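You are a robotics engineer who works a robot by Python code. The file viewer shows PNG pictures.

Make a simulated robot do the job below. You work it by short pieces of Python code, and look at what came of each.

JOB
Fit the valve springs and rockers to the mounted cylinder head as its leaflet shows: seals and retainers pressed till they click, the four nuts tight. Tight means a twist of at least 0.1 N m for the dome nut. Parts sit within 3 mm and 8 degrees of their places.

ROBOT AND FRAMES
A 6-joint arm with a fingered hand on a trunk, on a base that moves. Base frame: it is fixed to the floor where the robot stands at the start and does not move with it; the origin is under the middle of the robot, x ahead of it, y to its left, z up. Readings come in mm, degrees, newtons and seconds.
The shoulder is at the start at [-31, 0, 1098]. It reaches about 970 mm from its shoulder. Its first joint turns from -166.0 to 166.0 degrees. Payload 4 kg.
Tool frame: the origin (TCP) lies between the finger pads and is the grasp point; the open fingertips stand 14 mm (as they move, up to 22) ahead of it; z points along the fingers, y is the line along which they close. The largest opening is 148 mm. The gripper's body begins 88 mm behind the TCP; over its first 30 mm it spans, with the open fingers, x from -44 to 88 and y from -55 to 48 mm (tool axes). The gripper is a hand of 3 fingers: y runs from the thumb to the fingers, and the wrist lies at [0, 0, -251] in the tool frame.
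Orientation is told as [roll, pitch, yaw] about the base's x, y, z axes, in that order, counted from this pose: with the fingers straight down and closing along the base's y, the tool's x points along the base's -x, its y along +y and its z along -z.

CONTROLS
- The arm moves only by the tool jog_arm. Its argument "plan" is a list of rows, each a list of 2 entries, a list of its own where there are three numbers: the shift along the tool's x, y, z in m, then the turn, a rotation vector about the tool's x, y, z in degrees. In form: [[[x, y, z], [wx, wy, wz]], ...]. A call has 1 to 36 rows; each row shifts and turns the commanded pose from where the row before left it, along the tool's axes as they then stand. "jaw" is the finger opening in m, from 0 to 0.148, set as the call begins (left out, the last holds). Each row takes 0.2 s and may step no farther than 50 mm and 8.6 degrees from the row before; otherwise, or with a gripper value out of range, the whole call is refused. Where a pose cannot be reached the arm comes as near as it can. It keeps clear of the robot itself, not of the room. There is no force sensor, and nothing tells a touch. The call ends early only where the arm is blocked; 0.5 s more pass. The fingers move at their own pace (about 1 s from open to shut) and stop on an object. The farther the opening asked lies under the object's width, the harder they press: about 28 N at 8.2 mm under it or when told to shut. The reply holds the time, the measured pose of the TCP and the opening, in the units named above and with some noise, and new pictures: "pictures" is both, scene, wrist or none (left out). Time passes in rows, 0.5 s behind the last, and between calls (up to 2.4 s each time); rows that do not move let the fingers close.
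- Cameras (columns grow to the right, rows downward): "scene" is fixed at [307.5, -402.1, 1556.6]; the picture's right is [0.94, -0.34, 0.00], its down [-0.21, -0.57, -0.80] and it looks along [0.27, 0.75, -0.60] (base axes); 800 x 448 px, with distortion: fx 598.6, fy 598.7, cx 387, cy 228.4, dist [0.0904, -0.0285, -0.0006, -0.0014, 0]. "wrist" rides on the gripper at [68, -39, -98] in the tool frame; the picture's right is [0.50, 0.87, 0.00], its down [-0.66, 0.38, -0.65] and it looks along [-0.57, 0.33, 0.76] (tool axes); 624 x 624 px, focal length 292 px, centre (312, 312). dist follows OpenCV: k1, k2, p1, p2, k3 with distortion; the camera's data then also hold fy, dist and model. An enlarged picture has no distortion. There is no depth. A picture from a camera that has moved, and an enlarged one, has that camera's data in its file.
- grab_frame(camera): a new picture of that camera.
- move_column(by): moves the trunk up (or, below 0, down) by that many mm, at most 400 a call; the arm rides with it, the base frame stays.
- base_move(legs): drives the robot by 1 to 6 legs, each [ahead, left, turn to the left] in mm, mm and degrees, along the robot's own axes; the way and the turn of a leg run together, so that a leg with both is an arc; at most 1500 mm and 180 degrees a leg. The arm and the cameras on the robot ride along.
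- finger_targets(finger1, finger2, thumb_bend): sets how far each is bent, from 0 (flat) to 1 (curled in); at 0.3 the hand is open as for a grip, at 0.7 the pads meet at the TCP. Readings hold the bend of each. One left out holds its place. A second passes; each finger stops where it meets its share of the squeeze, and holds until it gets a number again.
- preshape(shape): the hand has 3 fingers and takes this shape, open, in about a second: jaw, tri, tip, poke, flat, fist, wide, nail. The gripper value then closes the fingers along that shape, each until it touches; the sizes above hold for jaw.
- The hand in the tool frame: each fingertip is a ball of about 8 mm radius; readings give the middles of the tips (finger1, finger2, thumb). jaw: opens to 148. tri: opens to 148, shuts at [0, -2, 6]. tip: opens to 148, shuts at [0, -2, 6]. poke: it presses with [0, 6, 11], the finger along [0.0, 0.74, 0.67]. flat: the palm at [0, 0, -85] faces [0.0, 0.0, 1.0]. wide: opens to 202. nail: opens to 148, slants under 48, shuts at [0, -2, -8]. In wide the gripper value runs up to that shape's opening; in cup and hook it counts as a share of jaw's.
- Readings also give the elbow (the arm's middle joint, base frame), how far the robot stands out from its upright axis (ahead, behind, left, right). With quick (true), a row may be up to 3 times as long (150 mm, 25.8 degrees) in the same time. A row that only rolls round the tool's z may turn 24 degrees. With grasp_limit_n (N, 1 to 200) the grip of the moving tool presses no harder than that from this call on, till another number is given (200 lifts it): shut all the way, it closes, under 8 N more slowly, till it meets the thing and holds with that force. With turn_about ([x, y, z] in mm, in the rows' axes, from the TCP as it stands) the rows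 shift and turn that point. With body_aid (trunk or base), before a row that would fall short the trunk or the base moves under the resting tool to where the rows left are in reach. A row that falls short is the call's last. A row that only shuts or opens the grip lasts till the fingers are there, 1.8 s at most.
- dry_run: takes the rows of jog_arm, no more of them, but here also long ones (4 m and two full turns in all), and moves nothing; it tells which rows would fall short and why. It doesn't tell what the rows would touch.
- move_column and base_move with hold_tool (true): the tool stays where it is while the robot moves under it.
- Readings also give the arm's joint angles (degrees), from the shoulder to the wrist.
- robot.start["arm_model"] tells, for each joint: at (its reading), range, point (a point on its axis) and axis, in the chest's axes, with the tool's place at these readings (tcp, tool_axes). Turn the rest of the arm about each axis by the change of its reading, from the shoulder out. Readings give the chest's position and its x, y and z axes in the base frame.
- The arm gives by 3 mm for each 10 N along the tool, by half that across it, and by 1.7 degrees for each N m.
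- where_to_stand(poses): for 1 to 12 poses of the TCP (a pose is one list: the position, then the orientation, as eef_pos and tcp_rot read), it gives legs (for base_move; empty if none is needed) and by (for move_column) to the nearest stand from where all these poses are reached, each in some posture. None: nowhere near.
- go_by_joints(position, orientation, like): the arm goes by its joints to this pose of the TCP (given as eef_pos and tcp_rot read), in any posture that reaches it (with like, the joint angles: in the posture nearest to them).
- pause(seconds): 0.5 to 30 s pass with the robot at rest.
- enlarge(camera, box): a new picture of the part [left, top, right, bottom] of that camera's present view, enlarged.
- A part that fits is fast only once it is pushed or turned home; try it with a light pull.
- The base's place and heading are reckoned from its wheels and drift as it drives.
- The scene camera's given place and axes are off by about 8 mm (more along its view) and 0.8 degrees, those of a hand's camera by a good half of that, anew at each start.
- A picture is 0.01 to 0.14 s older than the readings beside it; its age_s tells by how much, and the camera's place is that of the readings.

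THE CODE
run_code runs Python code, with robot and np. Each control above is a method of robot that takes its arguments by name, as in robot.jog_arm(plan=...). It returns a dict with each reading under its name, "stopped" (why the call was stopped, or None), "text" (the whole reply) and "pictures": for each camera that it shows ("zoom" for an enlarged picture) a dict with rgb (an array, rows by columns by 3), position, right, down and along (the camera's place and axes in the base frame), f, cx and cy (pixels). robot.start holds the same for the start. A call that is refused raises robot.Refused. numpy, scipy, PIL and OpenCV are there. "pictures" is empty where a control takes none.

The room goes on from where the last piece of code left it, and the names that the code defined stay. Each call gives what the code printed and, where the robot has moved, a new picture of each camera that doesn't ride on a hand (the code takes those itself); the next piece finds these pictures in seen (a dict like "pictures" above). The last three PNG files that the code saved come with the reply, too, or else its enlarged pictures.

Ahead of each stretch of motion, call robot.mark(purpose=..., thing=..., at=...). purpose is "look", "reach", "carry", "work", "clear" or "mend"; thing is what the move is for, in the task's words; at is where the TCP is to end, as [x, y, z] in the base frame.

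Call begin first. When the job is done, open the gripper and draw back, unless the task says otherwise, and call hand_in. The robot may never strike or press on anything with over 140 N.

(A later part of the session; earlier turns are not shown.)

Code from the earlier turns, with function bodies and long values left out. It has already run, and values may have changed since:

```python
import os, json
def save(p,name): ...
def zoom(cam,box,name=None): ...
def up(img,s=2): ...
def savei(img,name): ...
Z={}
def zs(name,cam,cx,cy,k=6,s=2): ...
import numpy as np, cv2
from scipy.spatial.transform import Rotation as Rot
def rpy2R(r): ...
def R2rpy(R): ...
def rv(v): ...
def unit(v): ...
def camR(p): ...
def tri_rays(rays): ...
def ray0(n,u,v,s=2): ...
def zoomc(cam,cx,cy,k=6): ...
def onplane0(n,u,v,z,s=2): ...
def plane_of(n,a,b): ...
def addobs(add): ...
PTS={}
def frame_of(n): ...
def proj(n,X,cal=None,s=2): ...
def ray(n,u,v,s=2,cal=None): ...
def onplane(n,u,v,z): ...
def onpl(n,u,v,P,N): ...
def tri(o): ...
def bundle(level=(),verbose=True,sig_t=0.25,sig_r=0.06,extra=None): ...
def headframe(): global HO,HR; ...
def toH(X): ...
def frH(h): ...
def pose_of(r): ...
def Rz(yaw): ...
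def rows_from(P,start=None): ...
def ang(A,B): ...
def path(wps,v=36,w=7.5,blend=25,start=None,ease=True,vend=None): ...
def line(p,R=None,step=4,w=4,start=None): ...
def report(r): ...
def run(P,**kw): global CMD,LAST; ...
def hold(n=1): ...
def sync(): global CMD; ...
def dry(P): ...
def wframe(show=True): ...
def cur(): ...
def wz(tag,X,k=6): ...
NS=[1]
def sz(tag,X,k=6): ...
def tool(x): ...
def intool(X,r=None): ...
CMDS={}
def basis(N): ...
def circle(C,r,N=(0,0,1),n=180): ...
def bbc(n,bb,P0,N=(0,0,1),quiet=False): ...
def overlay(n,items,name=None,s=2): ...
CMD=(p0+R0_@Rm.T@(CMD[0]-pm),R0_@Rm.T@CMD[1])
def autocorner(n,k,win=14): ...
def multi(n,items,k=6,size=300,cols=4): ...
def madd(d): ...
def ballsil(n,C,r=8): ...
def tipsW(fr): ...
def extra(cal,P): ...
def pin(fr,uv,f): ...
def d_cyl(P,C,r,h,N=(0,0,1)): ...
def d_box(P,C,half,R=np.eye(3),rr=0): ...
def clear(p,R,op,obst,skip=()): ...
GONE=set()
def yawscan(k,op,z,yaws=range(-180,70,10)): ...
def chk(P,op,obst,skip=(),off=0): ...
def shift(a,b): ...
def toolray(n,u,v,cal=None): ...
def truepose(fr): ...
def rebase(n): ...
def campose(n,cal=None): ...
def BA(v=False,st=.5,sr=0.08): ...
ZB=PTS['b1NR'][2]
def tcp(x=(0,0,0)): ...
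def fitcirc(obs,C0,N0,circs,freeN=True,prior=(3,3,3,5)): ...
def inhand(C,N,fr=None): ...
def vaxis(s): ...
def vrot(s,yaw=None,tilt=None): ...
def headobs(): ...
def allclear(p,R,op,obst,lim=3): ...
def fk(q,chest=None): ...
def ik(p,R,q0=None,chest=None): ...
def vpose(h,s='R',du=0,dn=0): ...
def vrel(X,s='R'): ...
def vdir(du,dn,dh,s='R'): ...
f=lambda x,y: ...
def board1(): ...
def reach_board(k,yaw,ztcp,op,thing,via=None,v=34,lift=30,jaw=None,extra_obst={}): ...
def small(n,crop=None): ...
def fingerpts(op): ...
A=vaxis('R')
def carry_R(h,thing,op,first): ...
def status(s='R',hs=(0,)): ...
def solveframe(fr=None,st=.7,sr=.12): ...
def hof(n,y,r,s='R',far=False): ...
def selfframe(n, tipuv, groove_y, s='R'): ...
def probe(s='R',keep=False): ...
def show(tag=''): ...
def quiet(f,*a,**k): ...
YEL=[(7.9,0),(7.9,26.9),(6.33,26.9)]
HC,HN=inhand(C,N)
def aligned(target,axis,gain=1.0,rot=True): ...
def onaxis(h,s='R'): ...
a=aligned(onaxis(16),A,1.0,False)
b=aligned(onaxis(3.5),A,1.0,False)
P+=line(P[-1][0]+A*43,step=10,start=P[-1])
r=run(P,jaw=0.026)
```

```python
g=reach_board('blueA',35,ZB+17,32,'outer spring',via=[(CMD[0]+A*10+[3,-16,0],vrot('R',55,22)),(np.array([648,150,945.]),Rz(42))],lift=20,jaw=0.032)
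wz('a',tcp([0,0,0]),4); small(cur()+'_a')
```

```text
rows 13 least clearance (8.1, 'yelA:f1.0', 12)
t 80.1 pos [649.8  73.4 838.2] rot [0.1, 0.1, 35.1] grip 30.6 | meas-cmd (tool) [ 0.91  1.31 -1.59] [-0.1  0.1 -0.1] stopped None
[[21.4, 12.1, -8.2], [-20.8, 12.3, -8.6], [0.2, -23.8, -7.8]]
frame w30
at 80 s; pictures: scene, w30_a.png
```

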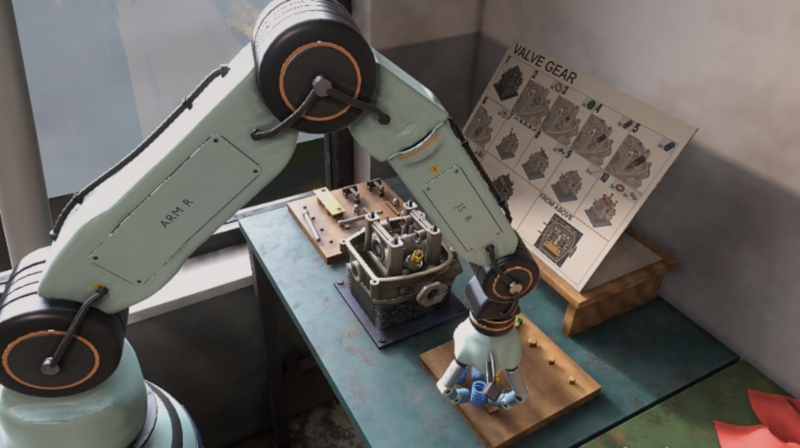

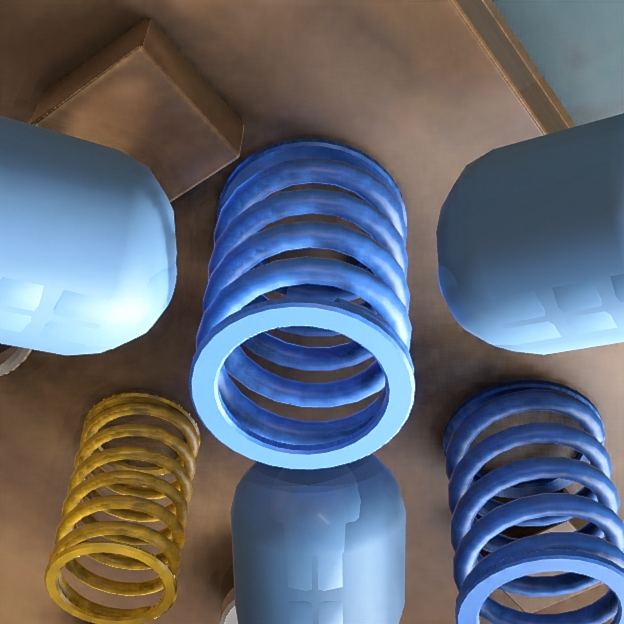

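```python
bbc(cur()+'_a',(384,829,612,940),PTS['blueA']); bbc(cur()+'_a',(438,773,653,903),PTS['blueA'])
r=run(hold(1),jaw=0.0,grasp_limit_n=5); print(r['fingertips'])
assert r['grip_width']>15
GONE.add('blueA'); HC=np.array([-.5,0.2,17.3]); HN=np.array([0,0,-1.]); Rv=vrot('R',57.5)
carry_R(44,'outer spring',22,[(CMD[0]+[0,0,45],CMD[1]),(CMD[0]+[0,50,100],Rz(44))])
wz('a',tcp([0,0,12]),4.2); multi('wrist',[(k,PTS[k]) for k in ['earNR','earFR','studNL','studFL']])
```

```text
w30_a centre [651.37  72.21 850.04] dia 21.77 res [ 0.1 -0.1 -0.1  0.1]
w30_a centre [651.36  72.04 850.04] dia 16.46 res [-0.7  0.7  0.9 -1. ]
t 81.4 pos [649.8  73.3 838.2] rot [0.1, 0.1, 35.1] grip 19.8 | meas-cmd (tool) [ 0.97  1.22 -1.59] [-0.1  0.1 -0.1] stopped None
[[14.1, 9.0, -7.9], [-14.6, 9.2, -8.1], [-0.5, -16.9, -9.1]]
rows 12 least clearance (8.5, 'blueB:f1.0', 0)
t 84.3 pos [634.8 266.5 974. ] rot [14.2, -20.8, 63.4] grip 19.2 | meas-cmd (tool) [ 0.89  1.19 -0.21] [-0.27 -0.07 -0.04] stopped None
[[12.8, 7.0, -8.2], [-14.9, 7.9, -9.9], [-0.3, -18.7, -9.1]] [-3.4, 19.6, 0.0, 104.6, 30.8, 53.5, -172.2]
frame w31
at 84 s; pictures: scene, w31_a.png, multi.png
```

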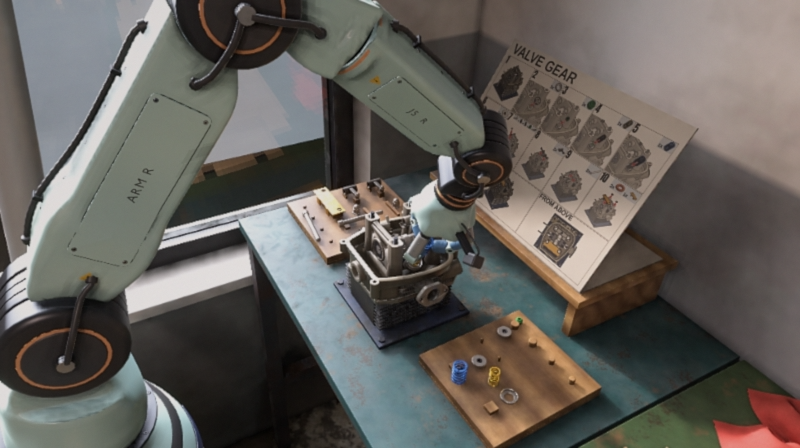

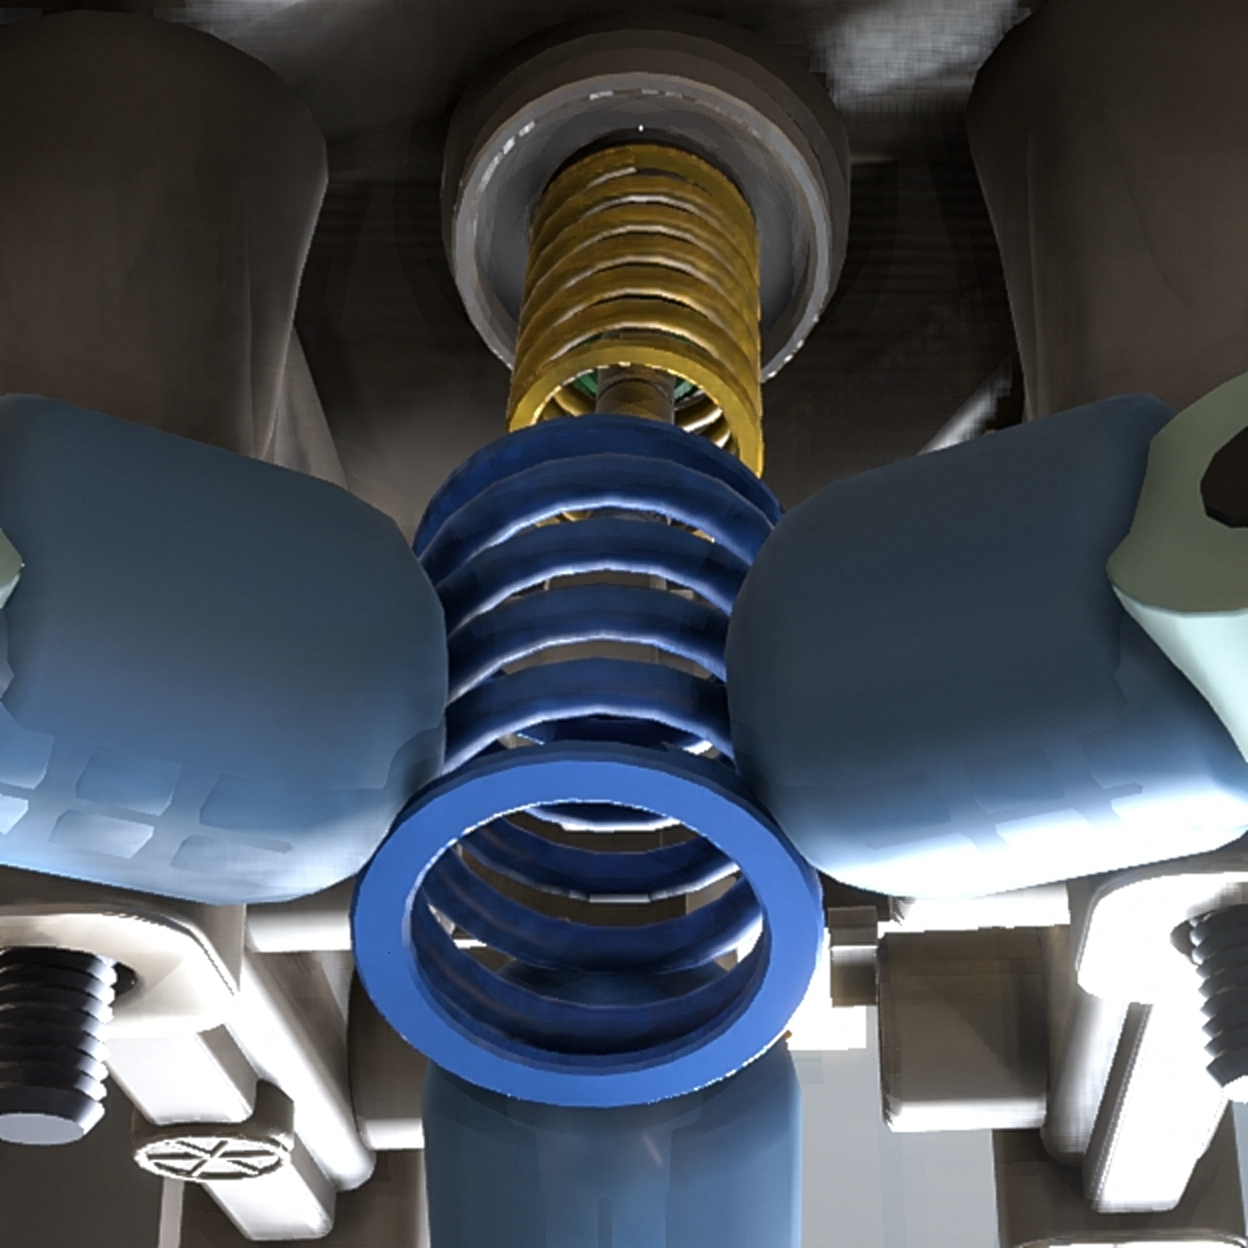

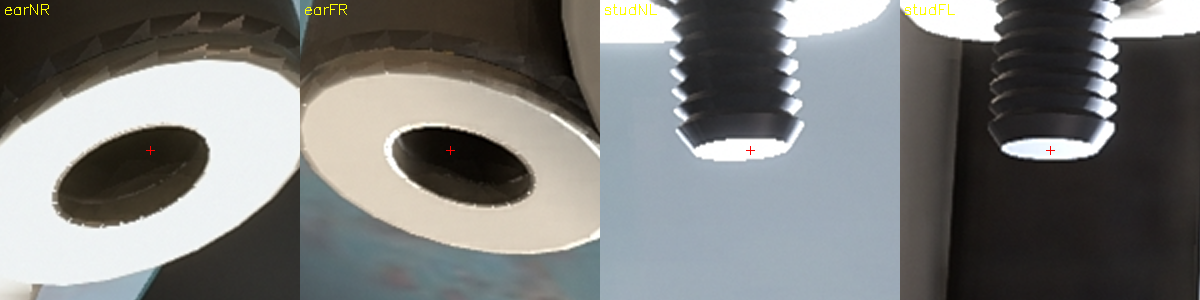

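```python
madd({'earNR':(131,176),'earFR':(461,166),'studNL':(741,150),'studFL':(1051,149)})
addobs({'w31_a':{'star':(212,1158),'studFR':(41,1130)}}); solveframe()
BLU=[(11.0,0),(10.88,30.4),(8.23,30.4)]
pt,Rt=truepose(cur())
so=[('w31_a',0,(600,414)),('w31_a',0,(470,460)),('w31_a',0,(740,465)),('w31_a',0,(425,515)),('w31_a',1,(590,760)),('w31_a',1,(354,935)),('w31_a',1,(821,925)),('w31_a',1,(595,1107)),('w31_a',2,(590,801)),('w31_a',2,(411,935)),('w31_a',2,(771,925)),('w31_a',2,(595,1074))]
C,N=fitcirc(so,pt+Rt@HC,A,BLU,prior=(1,1,.4,3)); HC,HN=inhand(C,N); status('R',(0,30.4))
Cy,Ny=fitcirc([('w31_a',0,(645,144)),('w31_a',0,(560,175)),('w31_a',0,(730,178)),('w31_a',1,(636,347)),('w31_a',1,(511,425)),('w31_a',1,(762,450)),('w31_a',2,(636,365)),('w31_a',2,(545,405)),('w31_a',2,(730,425))],onaxis(3.5),A,YEL,prior=(1,1,.25,3)); print('yellow foot',vrel(Cy),'top',vrel(Cy+26.9*Ny))
im=overlay('w29_a',[]); os.remove('w29_a.png')
addobs({'w29_a':{'stemR':(620,804)}}); solveframe('w29'); bbc('w29_a',(470,782,585,848),onaxis(30.4),A); print('yellow top in w29',vrel(bbc.C))
```

```text
w31 [ 0.15  0.04  0.14  0.52 -1.72 -0.18] res px [ 1.  0. -4. -1. -0.  1. -0. -1.  2. -0.  1.  2.]
res px [ 1. -1. -1. -1. -3.  2. -2. -3.  3.  2.  6.  3.] sd [0.13 0.07 0.17 0.16 0.16]
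in hand [-1.25 -0.62 16.48] axis [ 0.04 -0.   -1.  ] tilt 2.0
true-cmd [-0.03 -1.41  0.78] [-0.15 -0.09 -0.12] stem [ 0.05  0.19 38.11]
 part at 0 [ 1.04 -1.17 45.6 ]
 part at 30.4 [ 0.56 -2.19 75.98]
res px [-1.  1.  1. -3. -2. -1.  2.  2.  0.] sd [0.14 0.11 0.24 0.21 0.25]
yellow foot [-0.04 -0.44  3.43] top [-0.01 -0.24 30.33]
w29 [ 0.02 -0.   -0.01  0.09  0.16  0.23] res px [-0.  0.]
w29_a centre [634.2  280.32 946.09] dia 15.40 res [ 2.3 -2.3 -2.5  2.7]
yellow top in w29 [-0.15  0.15 30.4 ]
at 84 s; pictures: none, as the robot has not moved
```

```python
a=aligned(onaxis(39),A,.8); b=aligned(onaxis(33.5),A,.8)
P=line(*a,step=4); P+=line(*b,step=3,start=P[-1])
r=run(P); print(r['fingertips'],r['joint angles'])
wframe(False); wz('a',tcp([0,0,12]),4.2); multi('wrist',[(k,PTS[k]) for k in ['earNR','earFR','studNR','studFR']])
```

```text
t 85.4 pos [633.2 272.9 963.8] rot [13.3, -18.8, 64.0] grip 19.2 | meas-cmd (tool) [ 0.78  1.15 -0.08] [ 0.17 -0.11 -0.12] stopped None
[[12.8, 7.0, -8.2], [-14.9, 7.9, -9.9], [-0.3, -18.7, -9.1]] [-5.2, 20.4, 0.0, 104.6, 28.5, 51.9, -169.6]
frame w32
at 85 s; pictures: scene, w32_a.png, multi.png
```

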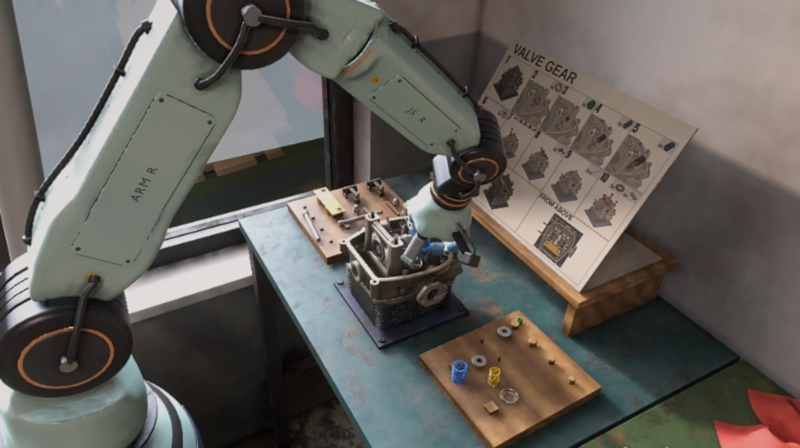

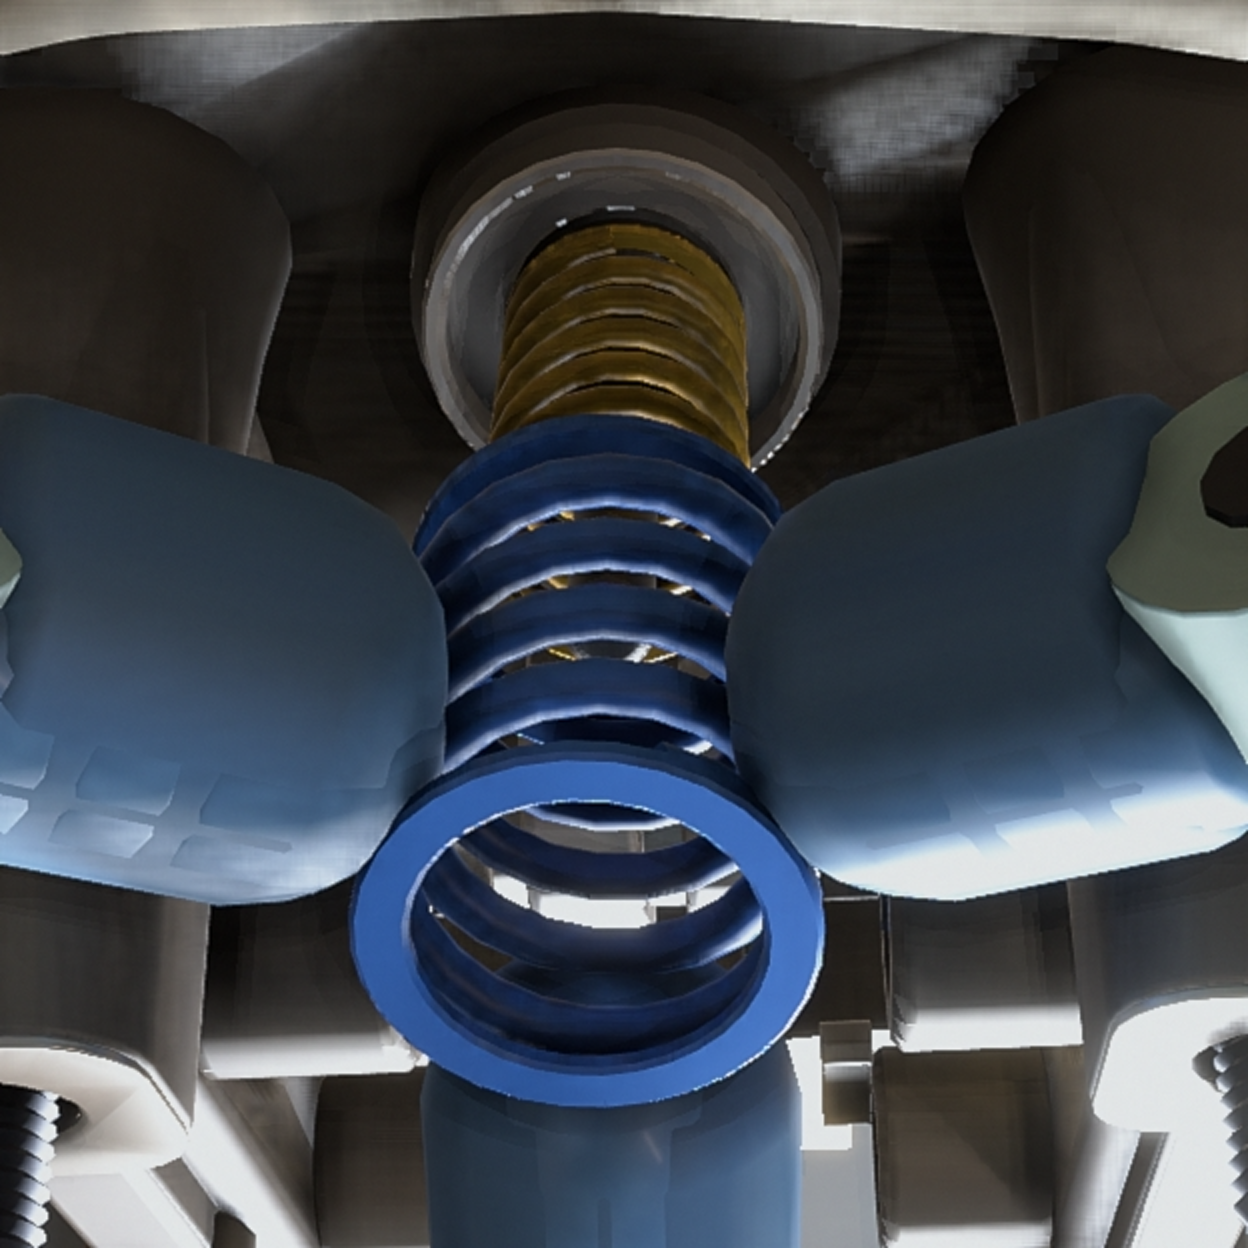

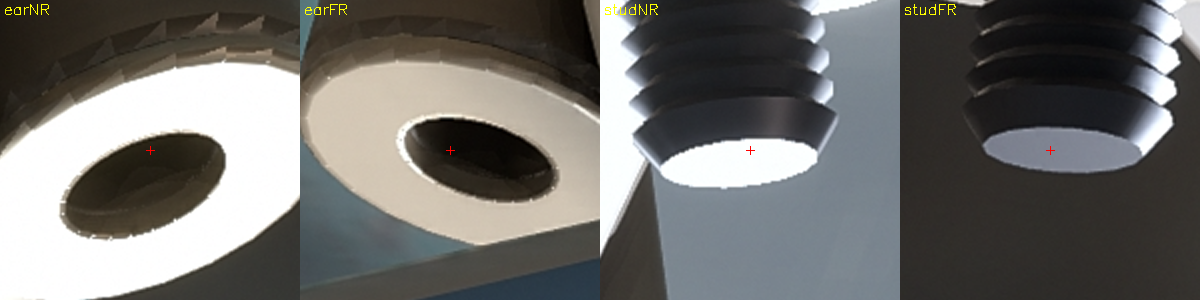

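```python
madd({'earNR':(143,185),'earFR':(478,159),'studNR':(738,164),'studFR':(1061,150)}); solveframe(); status('R',(0,30.4))
a=aligned(onaxis(31.5),A,1.0,False); b=aligned(onaxis(23),A,1.0,False)
P=line(*a,step=2); P+=line(*b,step=2,start=P[-1])
r=run(P); print(r['fingertips'])
wframe(False); wz('a',tcp([0,0,12]),4.2); small(cur()+'_a')
```

```text
w32 [ 0.04 -0.39  0.   -0.19 -1.56  0.21] res px [ 2.  0. -0.  0. -1. -0. -0. -0.]
true-cmd [-0.   -1.3   0.85] [ 0.32 -0.18 -0.16] stem [ 0.05  0.19 38.11]
 part at 0 [ 0.2  -0.06 33.74]
 part at 30.4 [-0.04  0.04 64.13]
t 87.1 pos [633.7 279.7 952.6] rot [13.3, -18.8, 64.0] grip 19.2 | meas-cmd (tool) [-1.18  0.39  2.07] [ 0.17 -0.11 -0.12] stopped None
[[12.8, 7.0, -8.2], [-15.4, 8.3, -7.5], [-0.3, -18.7, -9.1]]
frame w33
at 87 s; pictures: scene, w33_a.png
```

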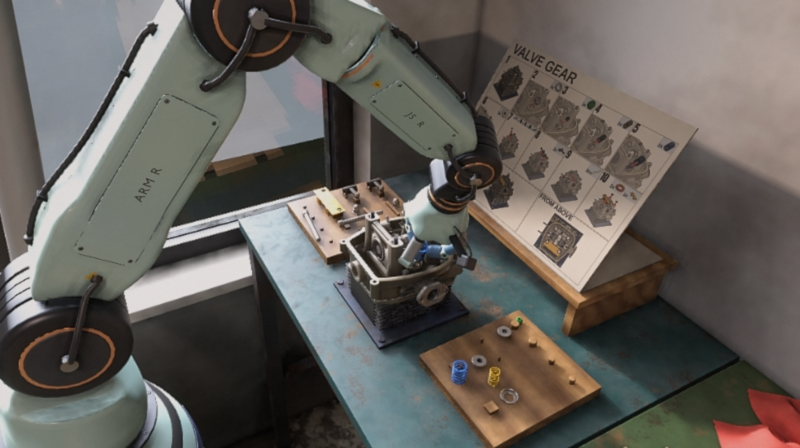

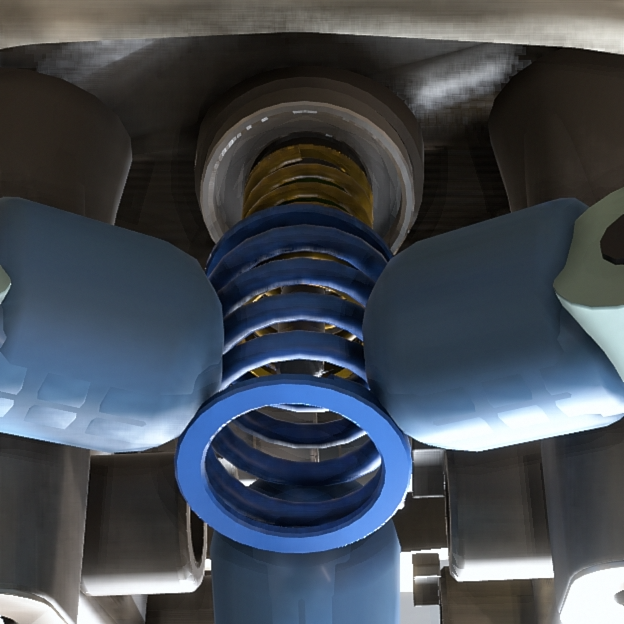

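```python
P=line(CMD[0]-A*16,step=5.4); P+=line(P[-1][0]-A*5,step=2.5,start=P[-1])
r=run(P); print(r['fingertips'])
wframe(False); wz('a',tcp([0,0,8]),4.2); im1=Z[cur()+'_a']['rgb']; os.remove(cur()+'_a.png')
robot.mark(purpose='clear',thing='outer spring',at=(CMD[0]+A*40).tolist())
P=hold(2); P+=line(CMD[0]+A*40,step=10)
r=run(P,jaw=0.031); print(r['fingertips'])
wframe(False); wz('a',PTS['padR']+A*20,5); os.remove(cur()+'_a.png'); savei(np.hstack([im1,Z[cur()+'_a']['rgb']]),'o.png')
yawscan('retB',32,ZB+1,range(55,85,4))
```

```text
t 88.6 pos [631.9 286.8 936.4] rot [13.4, -18.8, 63.8] grip 19.0 | meas-cmd (tool) [-0.51  0.9  -1.14] [ 0.14 -0.16  0.07] stopped None
[[13.9, 7.7, -8.6], [-15.4, 8.3, -7.5], [-0.7, -17.2, -7.4]]
frame w34
t 91.0 pos [633.9 271.2 974.7] rot [13.4, -18.8, 63.8] grip 29.9 | meas-cmd (tool) [-1.8   2.12 -2.56] [ 0.14 -0.16  0.07] stopped None
[[19.4, 10.5, -8.2], [-20.0, 10.9, -7.6], [-1.0, -23.3, -7.5]]
frame w35
retB [(55, -3.5, 'peg3:f2.0'), (59, -1.6, 'peg3:f2.0'), (63, 0.9, 'peg3:f2.0'), (67, 3.6, 'peg4:f2.0'), (71, 2.0, 'peg4:f2.0'), (75, 0.3, 'peg4:f2.0'), (79, -1.3, 'peg4:f2.0'), (83, -3.0, 'peg4:f2.0')]
at 91 s; pictures: scene, o.png
```

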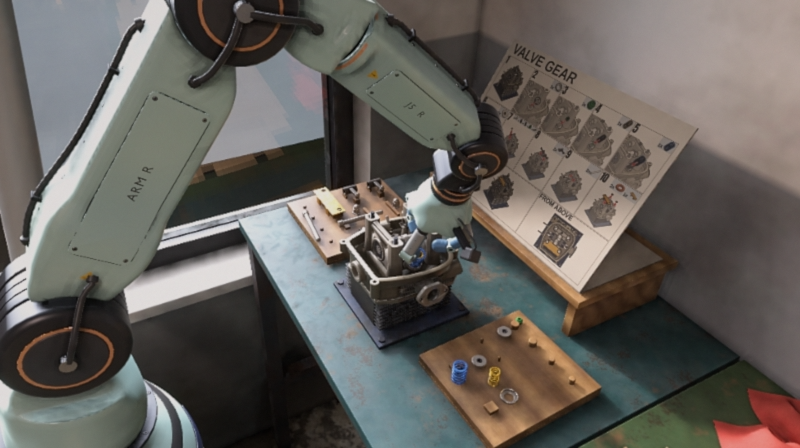

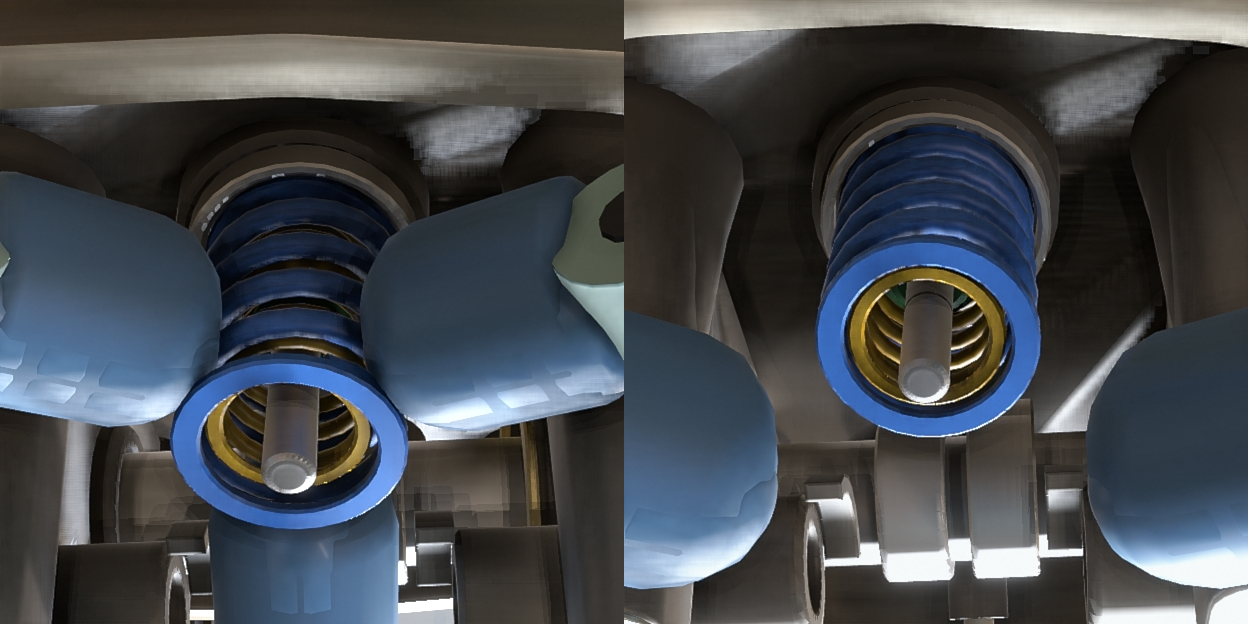

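```python
yawscan('retB',33,ZB+8,range(55,80,4))
g=reach_board('retB',65,ZB+8.0,33,'retainer',via=[(CMD[0]+A*10+[8,-14,0],vrot('R',56,22)),(np.array([725,185,945.]),Rz(62))],lift=14,jaw=0.033)
wz('a',tcp([0,0,0]),4.5); multi('wrist',[(k,PTS[k]) for k in ['sealB','peg3','peg2','b1FL']])
```

```text
retB [(55, 2.7, 'peg3:f2.0'), (59, 3.8, 'peg3:f2.0'), (63, 5.4, 'peg3:f2.0'), (67, 5.3, 'peg4:f2.0'), (71, 3.9, 'peg4:f2.0'), (75, 2.5, 'peg4:f2.0'), (79, 1.2, 'peg4:f2.0')]
rows 12 least clearance (6.0, 'peg4:f2.0', 11)
t 93.7 pos [752.7 178.7 827.1] rot [0.1, 0.2, 65.1] grip 31.4 | meas-cmd (tool) [-1.72  1.49  0.51] [-0.1  0.2 -0.1] stopped None
[[21.7, 12.4, -7.3], [-20.6, 12.3, -7.7], [0.9, -24.8, -8.0]]
frame w36
at 94 s; pictures: scene, w36_a.png, multi.png
```

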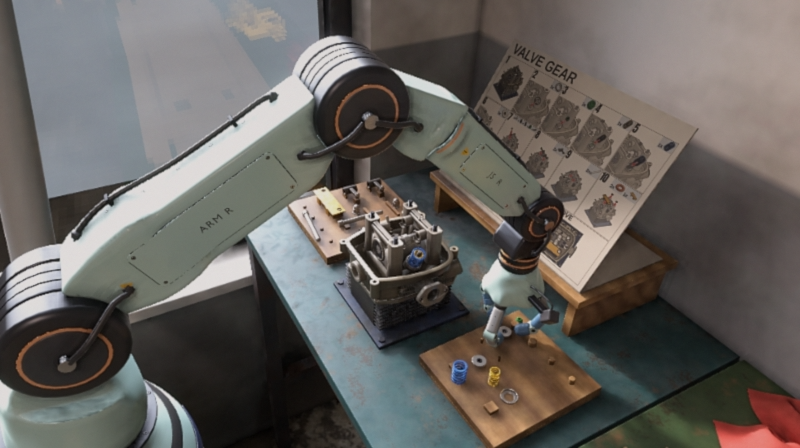

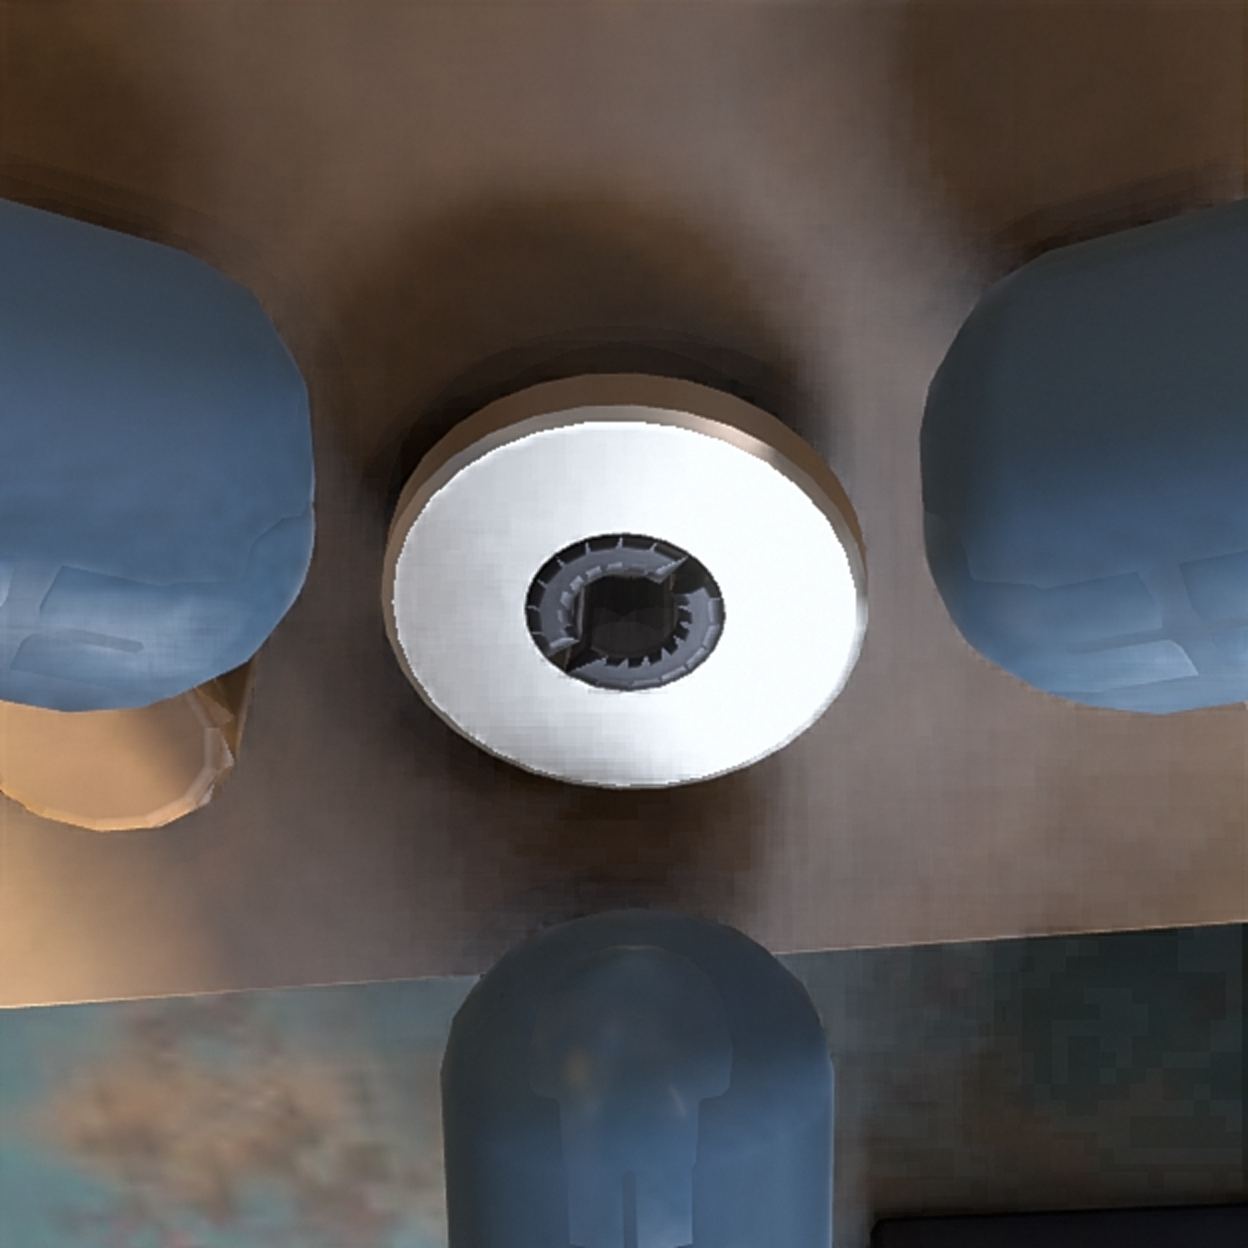

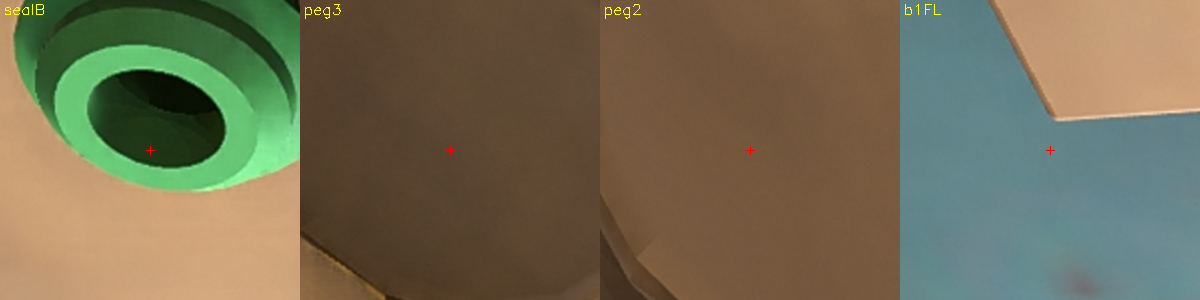

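```python
n=cur()+'_a'
bbc('w6_a',(857,1227,855,1124),PTS['retB']); dface=bbc.d; bbc('w6_a',(961,1119,936,1053),PTS['retB']); dcol=bbc.d
madd({'sealB':(156,119),'b1FL':(1055,120)}); addobs({n:{'retB':bbc(n,(526,725,533,691),PTS['retB'])}}); bbc(n,(394,857,421,786),PTS['retB'])
zs(cur()+'_p3','wrist',*(proj(cur(),PTS['peg3'],s=1)),2.5); small(cur()+'_p3')
solveframe(); bbc(n,(394,857,421,786),PTS['retB']); pt,Rt=truepose(cur()); print('true',pt,'ret in hand',(PTS['retB']-pt)@Rt)
```

```text
w6_a centre [753.22 176.64 828.78] dia 22.03 res [ 0.7 -0.7 -0.9  0.9]
w6_a centre [753.32 176.65 828.78] dia 9.48 res [-0.2  0.2  0.3 -0.3]
w36_a centre [753.3  174.96 828.78] dia 9.37 res [-0.5  0.5  0.6 -0.6]
w36_a centre [753.28 174.96 828.78] dia 21.71 res [-0.3  0.3  0.4 -0.4]
w36 [ 0.11 -0.02  0.02  0.04  0.58  0.81] res px [-0.  0. -0. -1.  0.  1.]
w36_a centre [753.3  176.48 828.78] dia 21.93 res [-0.4  0.4  0.5 -0.6]
true [753.36 177.28 828.56] ret in hand [ 0.71 -0.29 -0.21]
at 94 s; pictures: w36_p3.png
```

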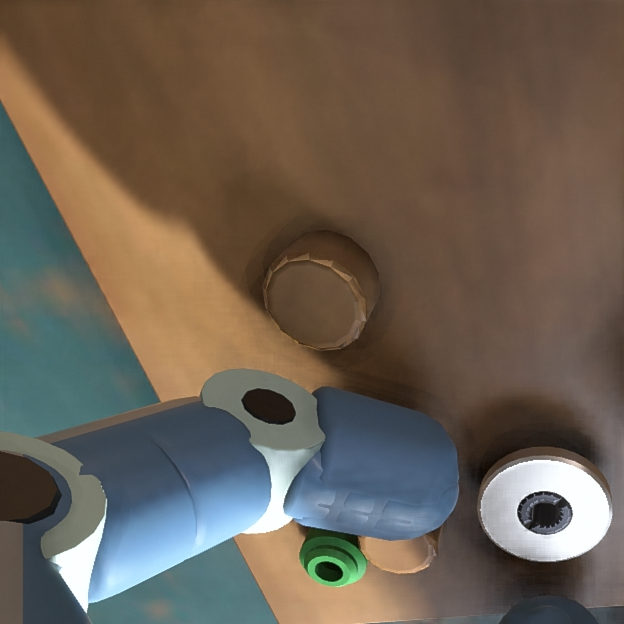

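```python
r=run(line(CMD[0]+[0,-.6,-1.3],step=3))
r=run(hold(1),jaw=0.0,grasp_limit_n=5); print(r['fingertips'])
assert r['grip_width']>15
robot.mark(purpose='carry',thing='retainer',at=vpose(30).tolist())
r=run(line(CMD[0]+[0,0,24],step=8)); print(r['fingertips'])
wframe(False); wz('a',tcp([0,0,2]),5.5); multi('wrist',[(k,PTS[k]) for k in ['sealB','peg3','peg1','b1FL']]); sz('h',tcp([0,0,2]),6)
```

```text
t 94.3 pos [751.4 177.2 827.3] rot [0.1, 0.2, 65.1] grip 31.4 | meas-cmd (tool) [-0.35  2.29 -0.99] [-0.1  0.2 -0.1] stopped None
t 95.6 pos [751.2 177.3 827.7] rot [0.1, 0.2, 65.1] grip 17.1 | meas-cmd (tool) [-0.36  2.51 -1.39] [-0.1  0.2 -0.1] stopped None
[[13.9, 7.7, -8.2], [-14.6, 7.5, -7.6], [0.2, -17.9, -8.4]]
t 96.7 pos [752.2 177.1 850.4] rot [0.1, 0.2, 65.1] grip 17.1 | meas-cmd (tool) [-0.6   1.52 -0.09] [-0.1  0.2 -0.1] stopped None
[[13.9, 7.7, -8.2], [-14.6, 7.5, -7.6], [0.2, -17.9, -8.4]]
frame w37
s14_h
at 97 s; pictures: scene, w37_a.png, multi.png, s14_h.png
```

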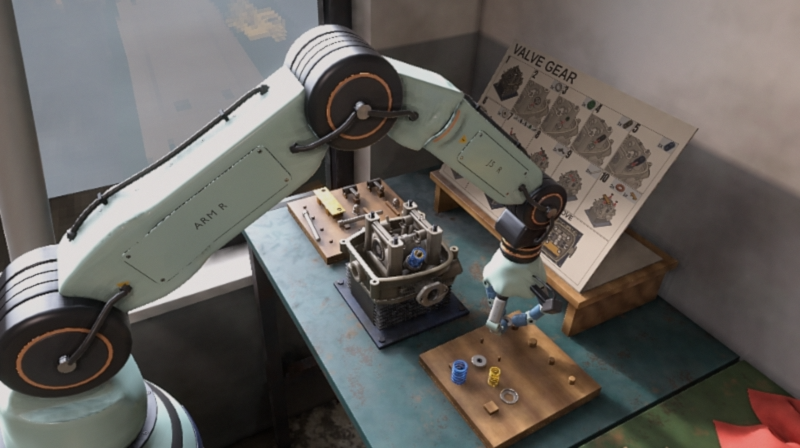

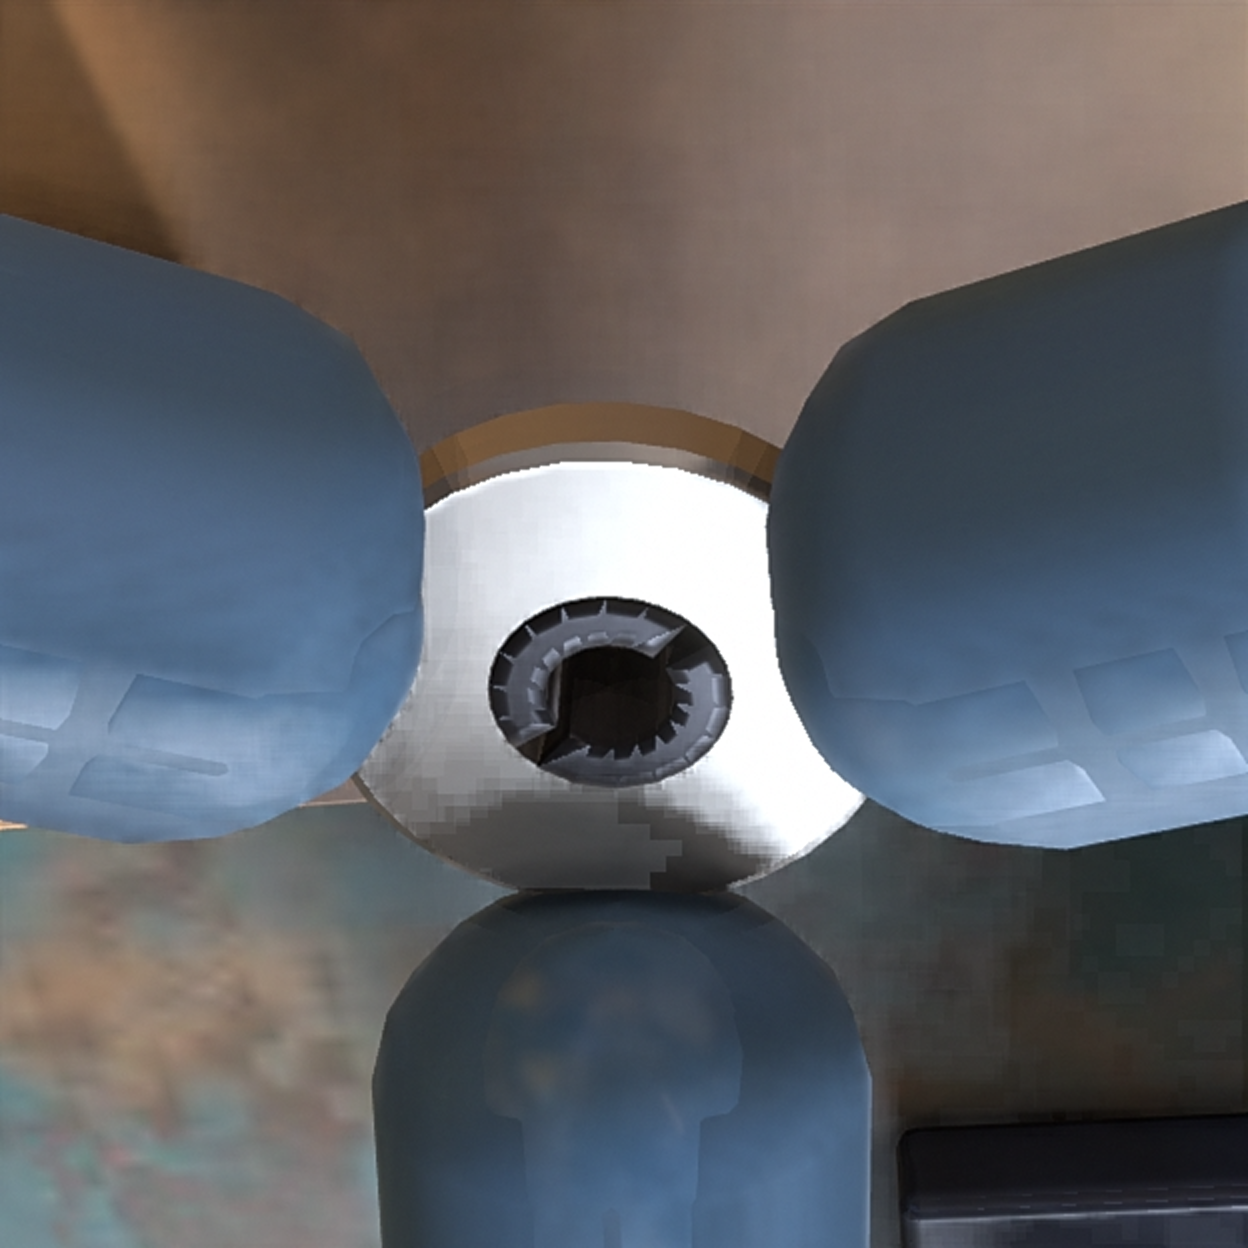

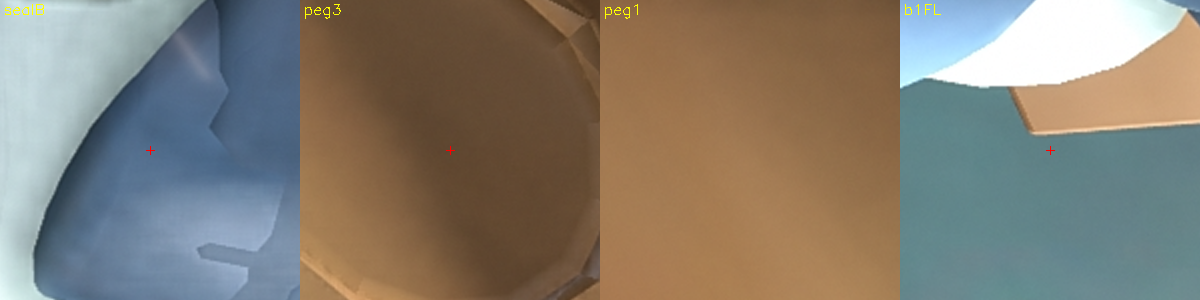

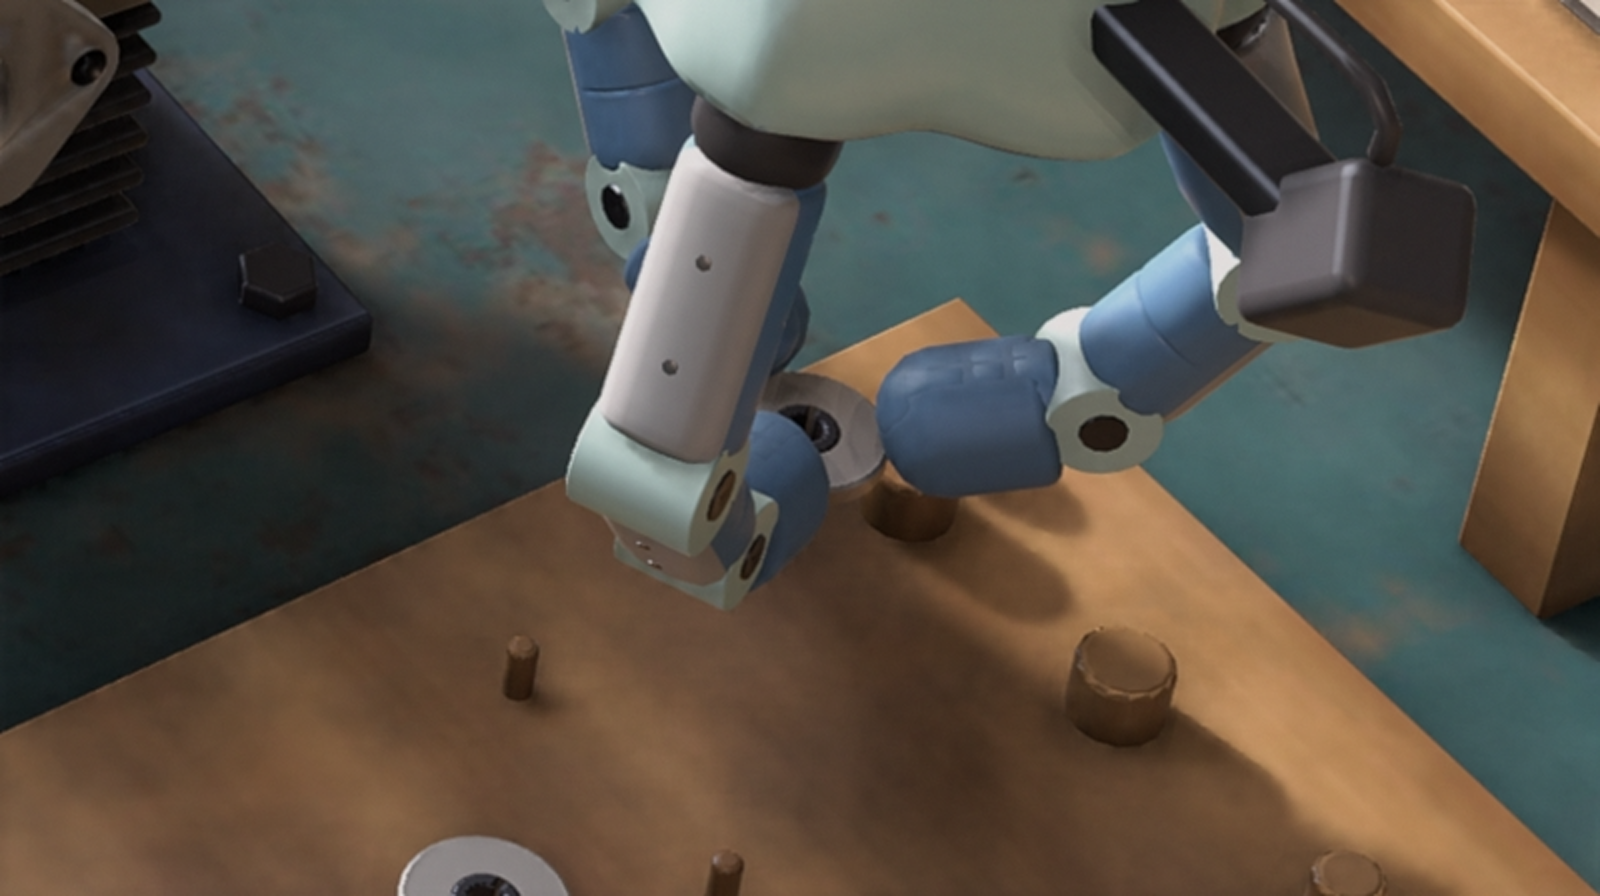

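```python
RET=[(11.0,9.2),(4.73,9.2),(11.5,6.65)]
n=cur()+'_a'
so=[(n,0,(600,461)),(n,0,(430,508)),(n,0,(765,500)),(n,1,(610,597)),(n,1,(489,692)),(n,1,(733,692)),(n,1,(612,787)),(n,0,(400,826)),(n,0,(480,875)),(n,0,(780,862)),(n,0,(855,802)),(n,2,(600,402))]
C,N=fitcirc(so,tcp([0,0,8]),[0,0,1],RET,prior=(1,1,1,3)); HC,HN=inhand(C,N)
print(proj('s14_h',C+9.2*N),'seen (808,429)')
GONE.add('retB'); Rv=vrot('R',57.5)
carry_R(52,'retainer',17,[(CMD[0]+[-8,2,50],Rz(62))])
wz('a',PTS['stemR']+A*8,5); multi('wrist',[(k,PTS[k]) for k in ['earNR','earFR','studNL','studFL']])
```

```text
res px [-1. -2. -2. -1. -1. -1.  1. -0.  0. -1.  0.  6.] sd [0.42 0.06 0.42 0.5  0.39]
in hand [-0.29 -0.32  7.02] axis [-0.    0.01 -1.  ] tilt 0.5
[815.   430.57] seen (808,429)
rows 10 least clearance (22.2, 'towerNR:f0.0', 9)
t 98.9 pos [635.2 269.7 971.8] rot [13.9, -20.6, 63.4] grip 17.2 | meas-cmd (tool) [-0.97  0.96  0.81] [0.03 0.12 0.01] stopped None
[[13.9, 7.7, -8.2], [-14.6, 7.5, -7.6], [0.2, -17.9, -8.4]] [-4.0, 19.7, 0.0, 104.8, 30.6, 53.0, -171.8]
frame w38
at 99 s; pictures: scene, w38_a.png, multi.png
```

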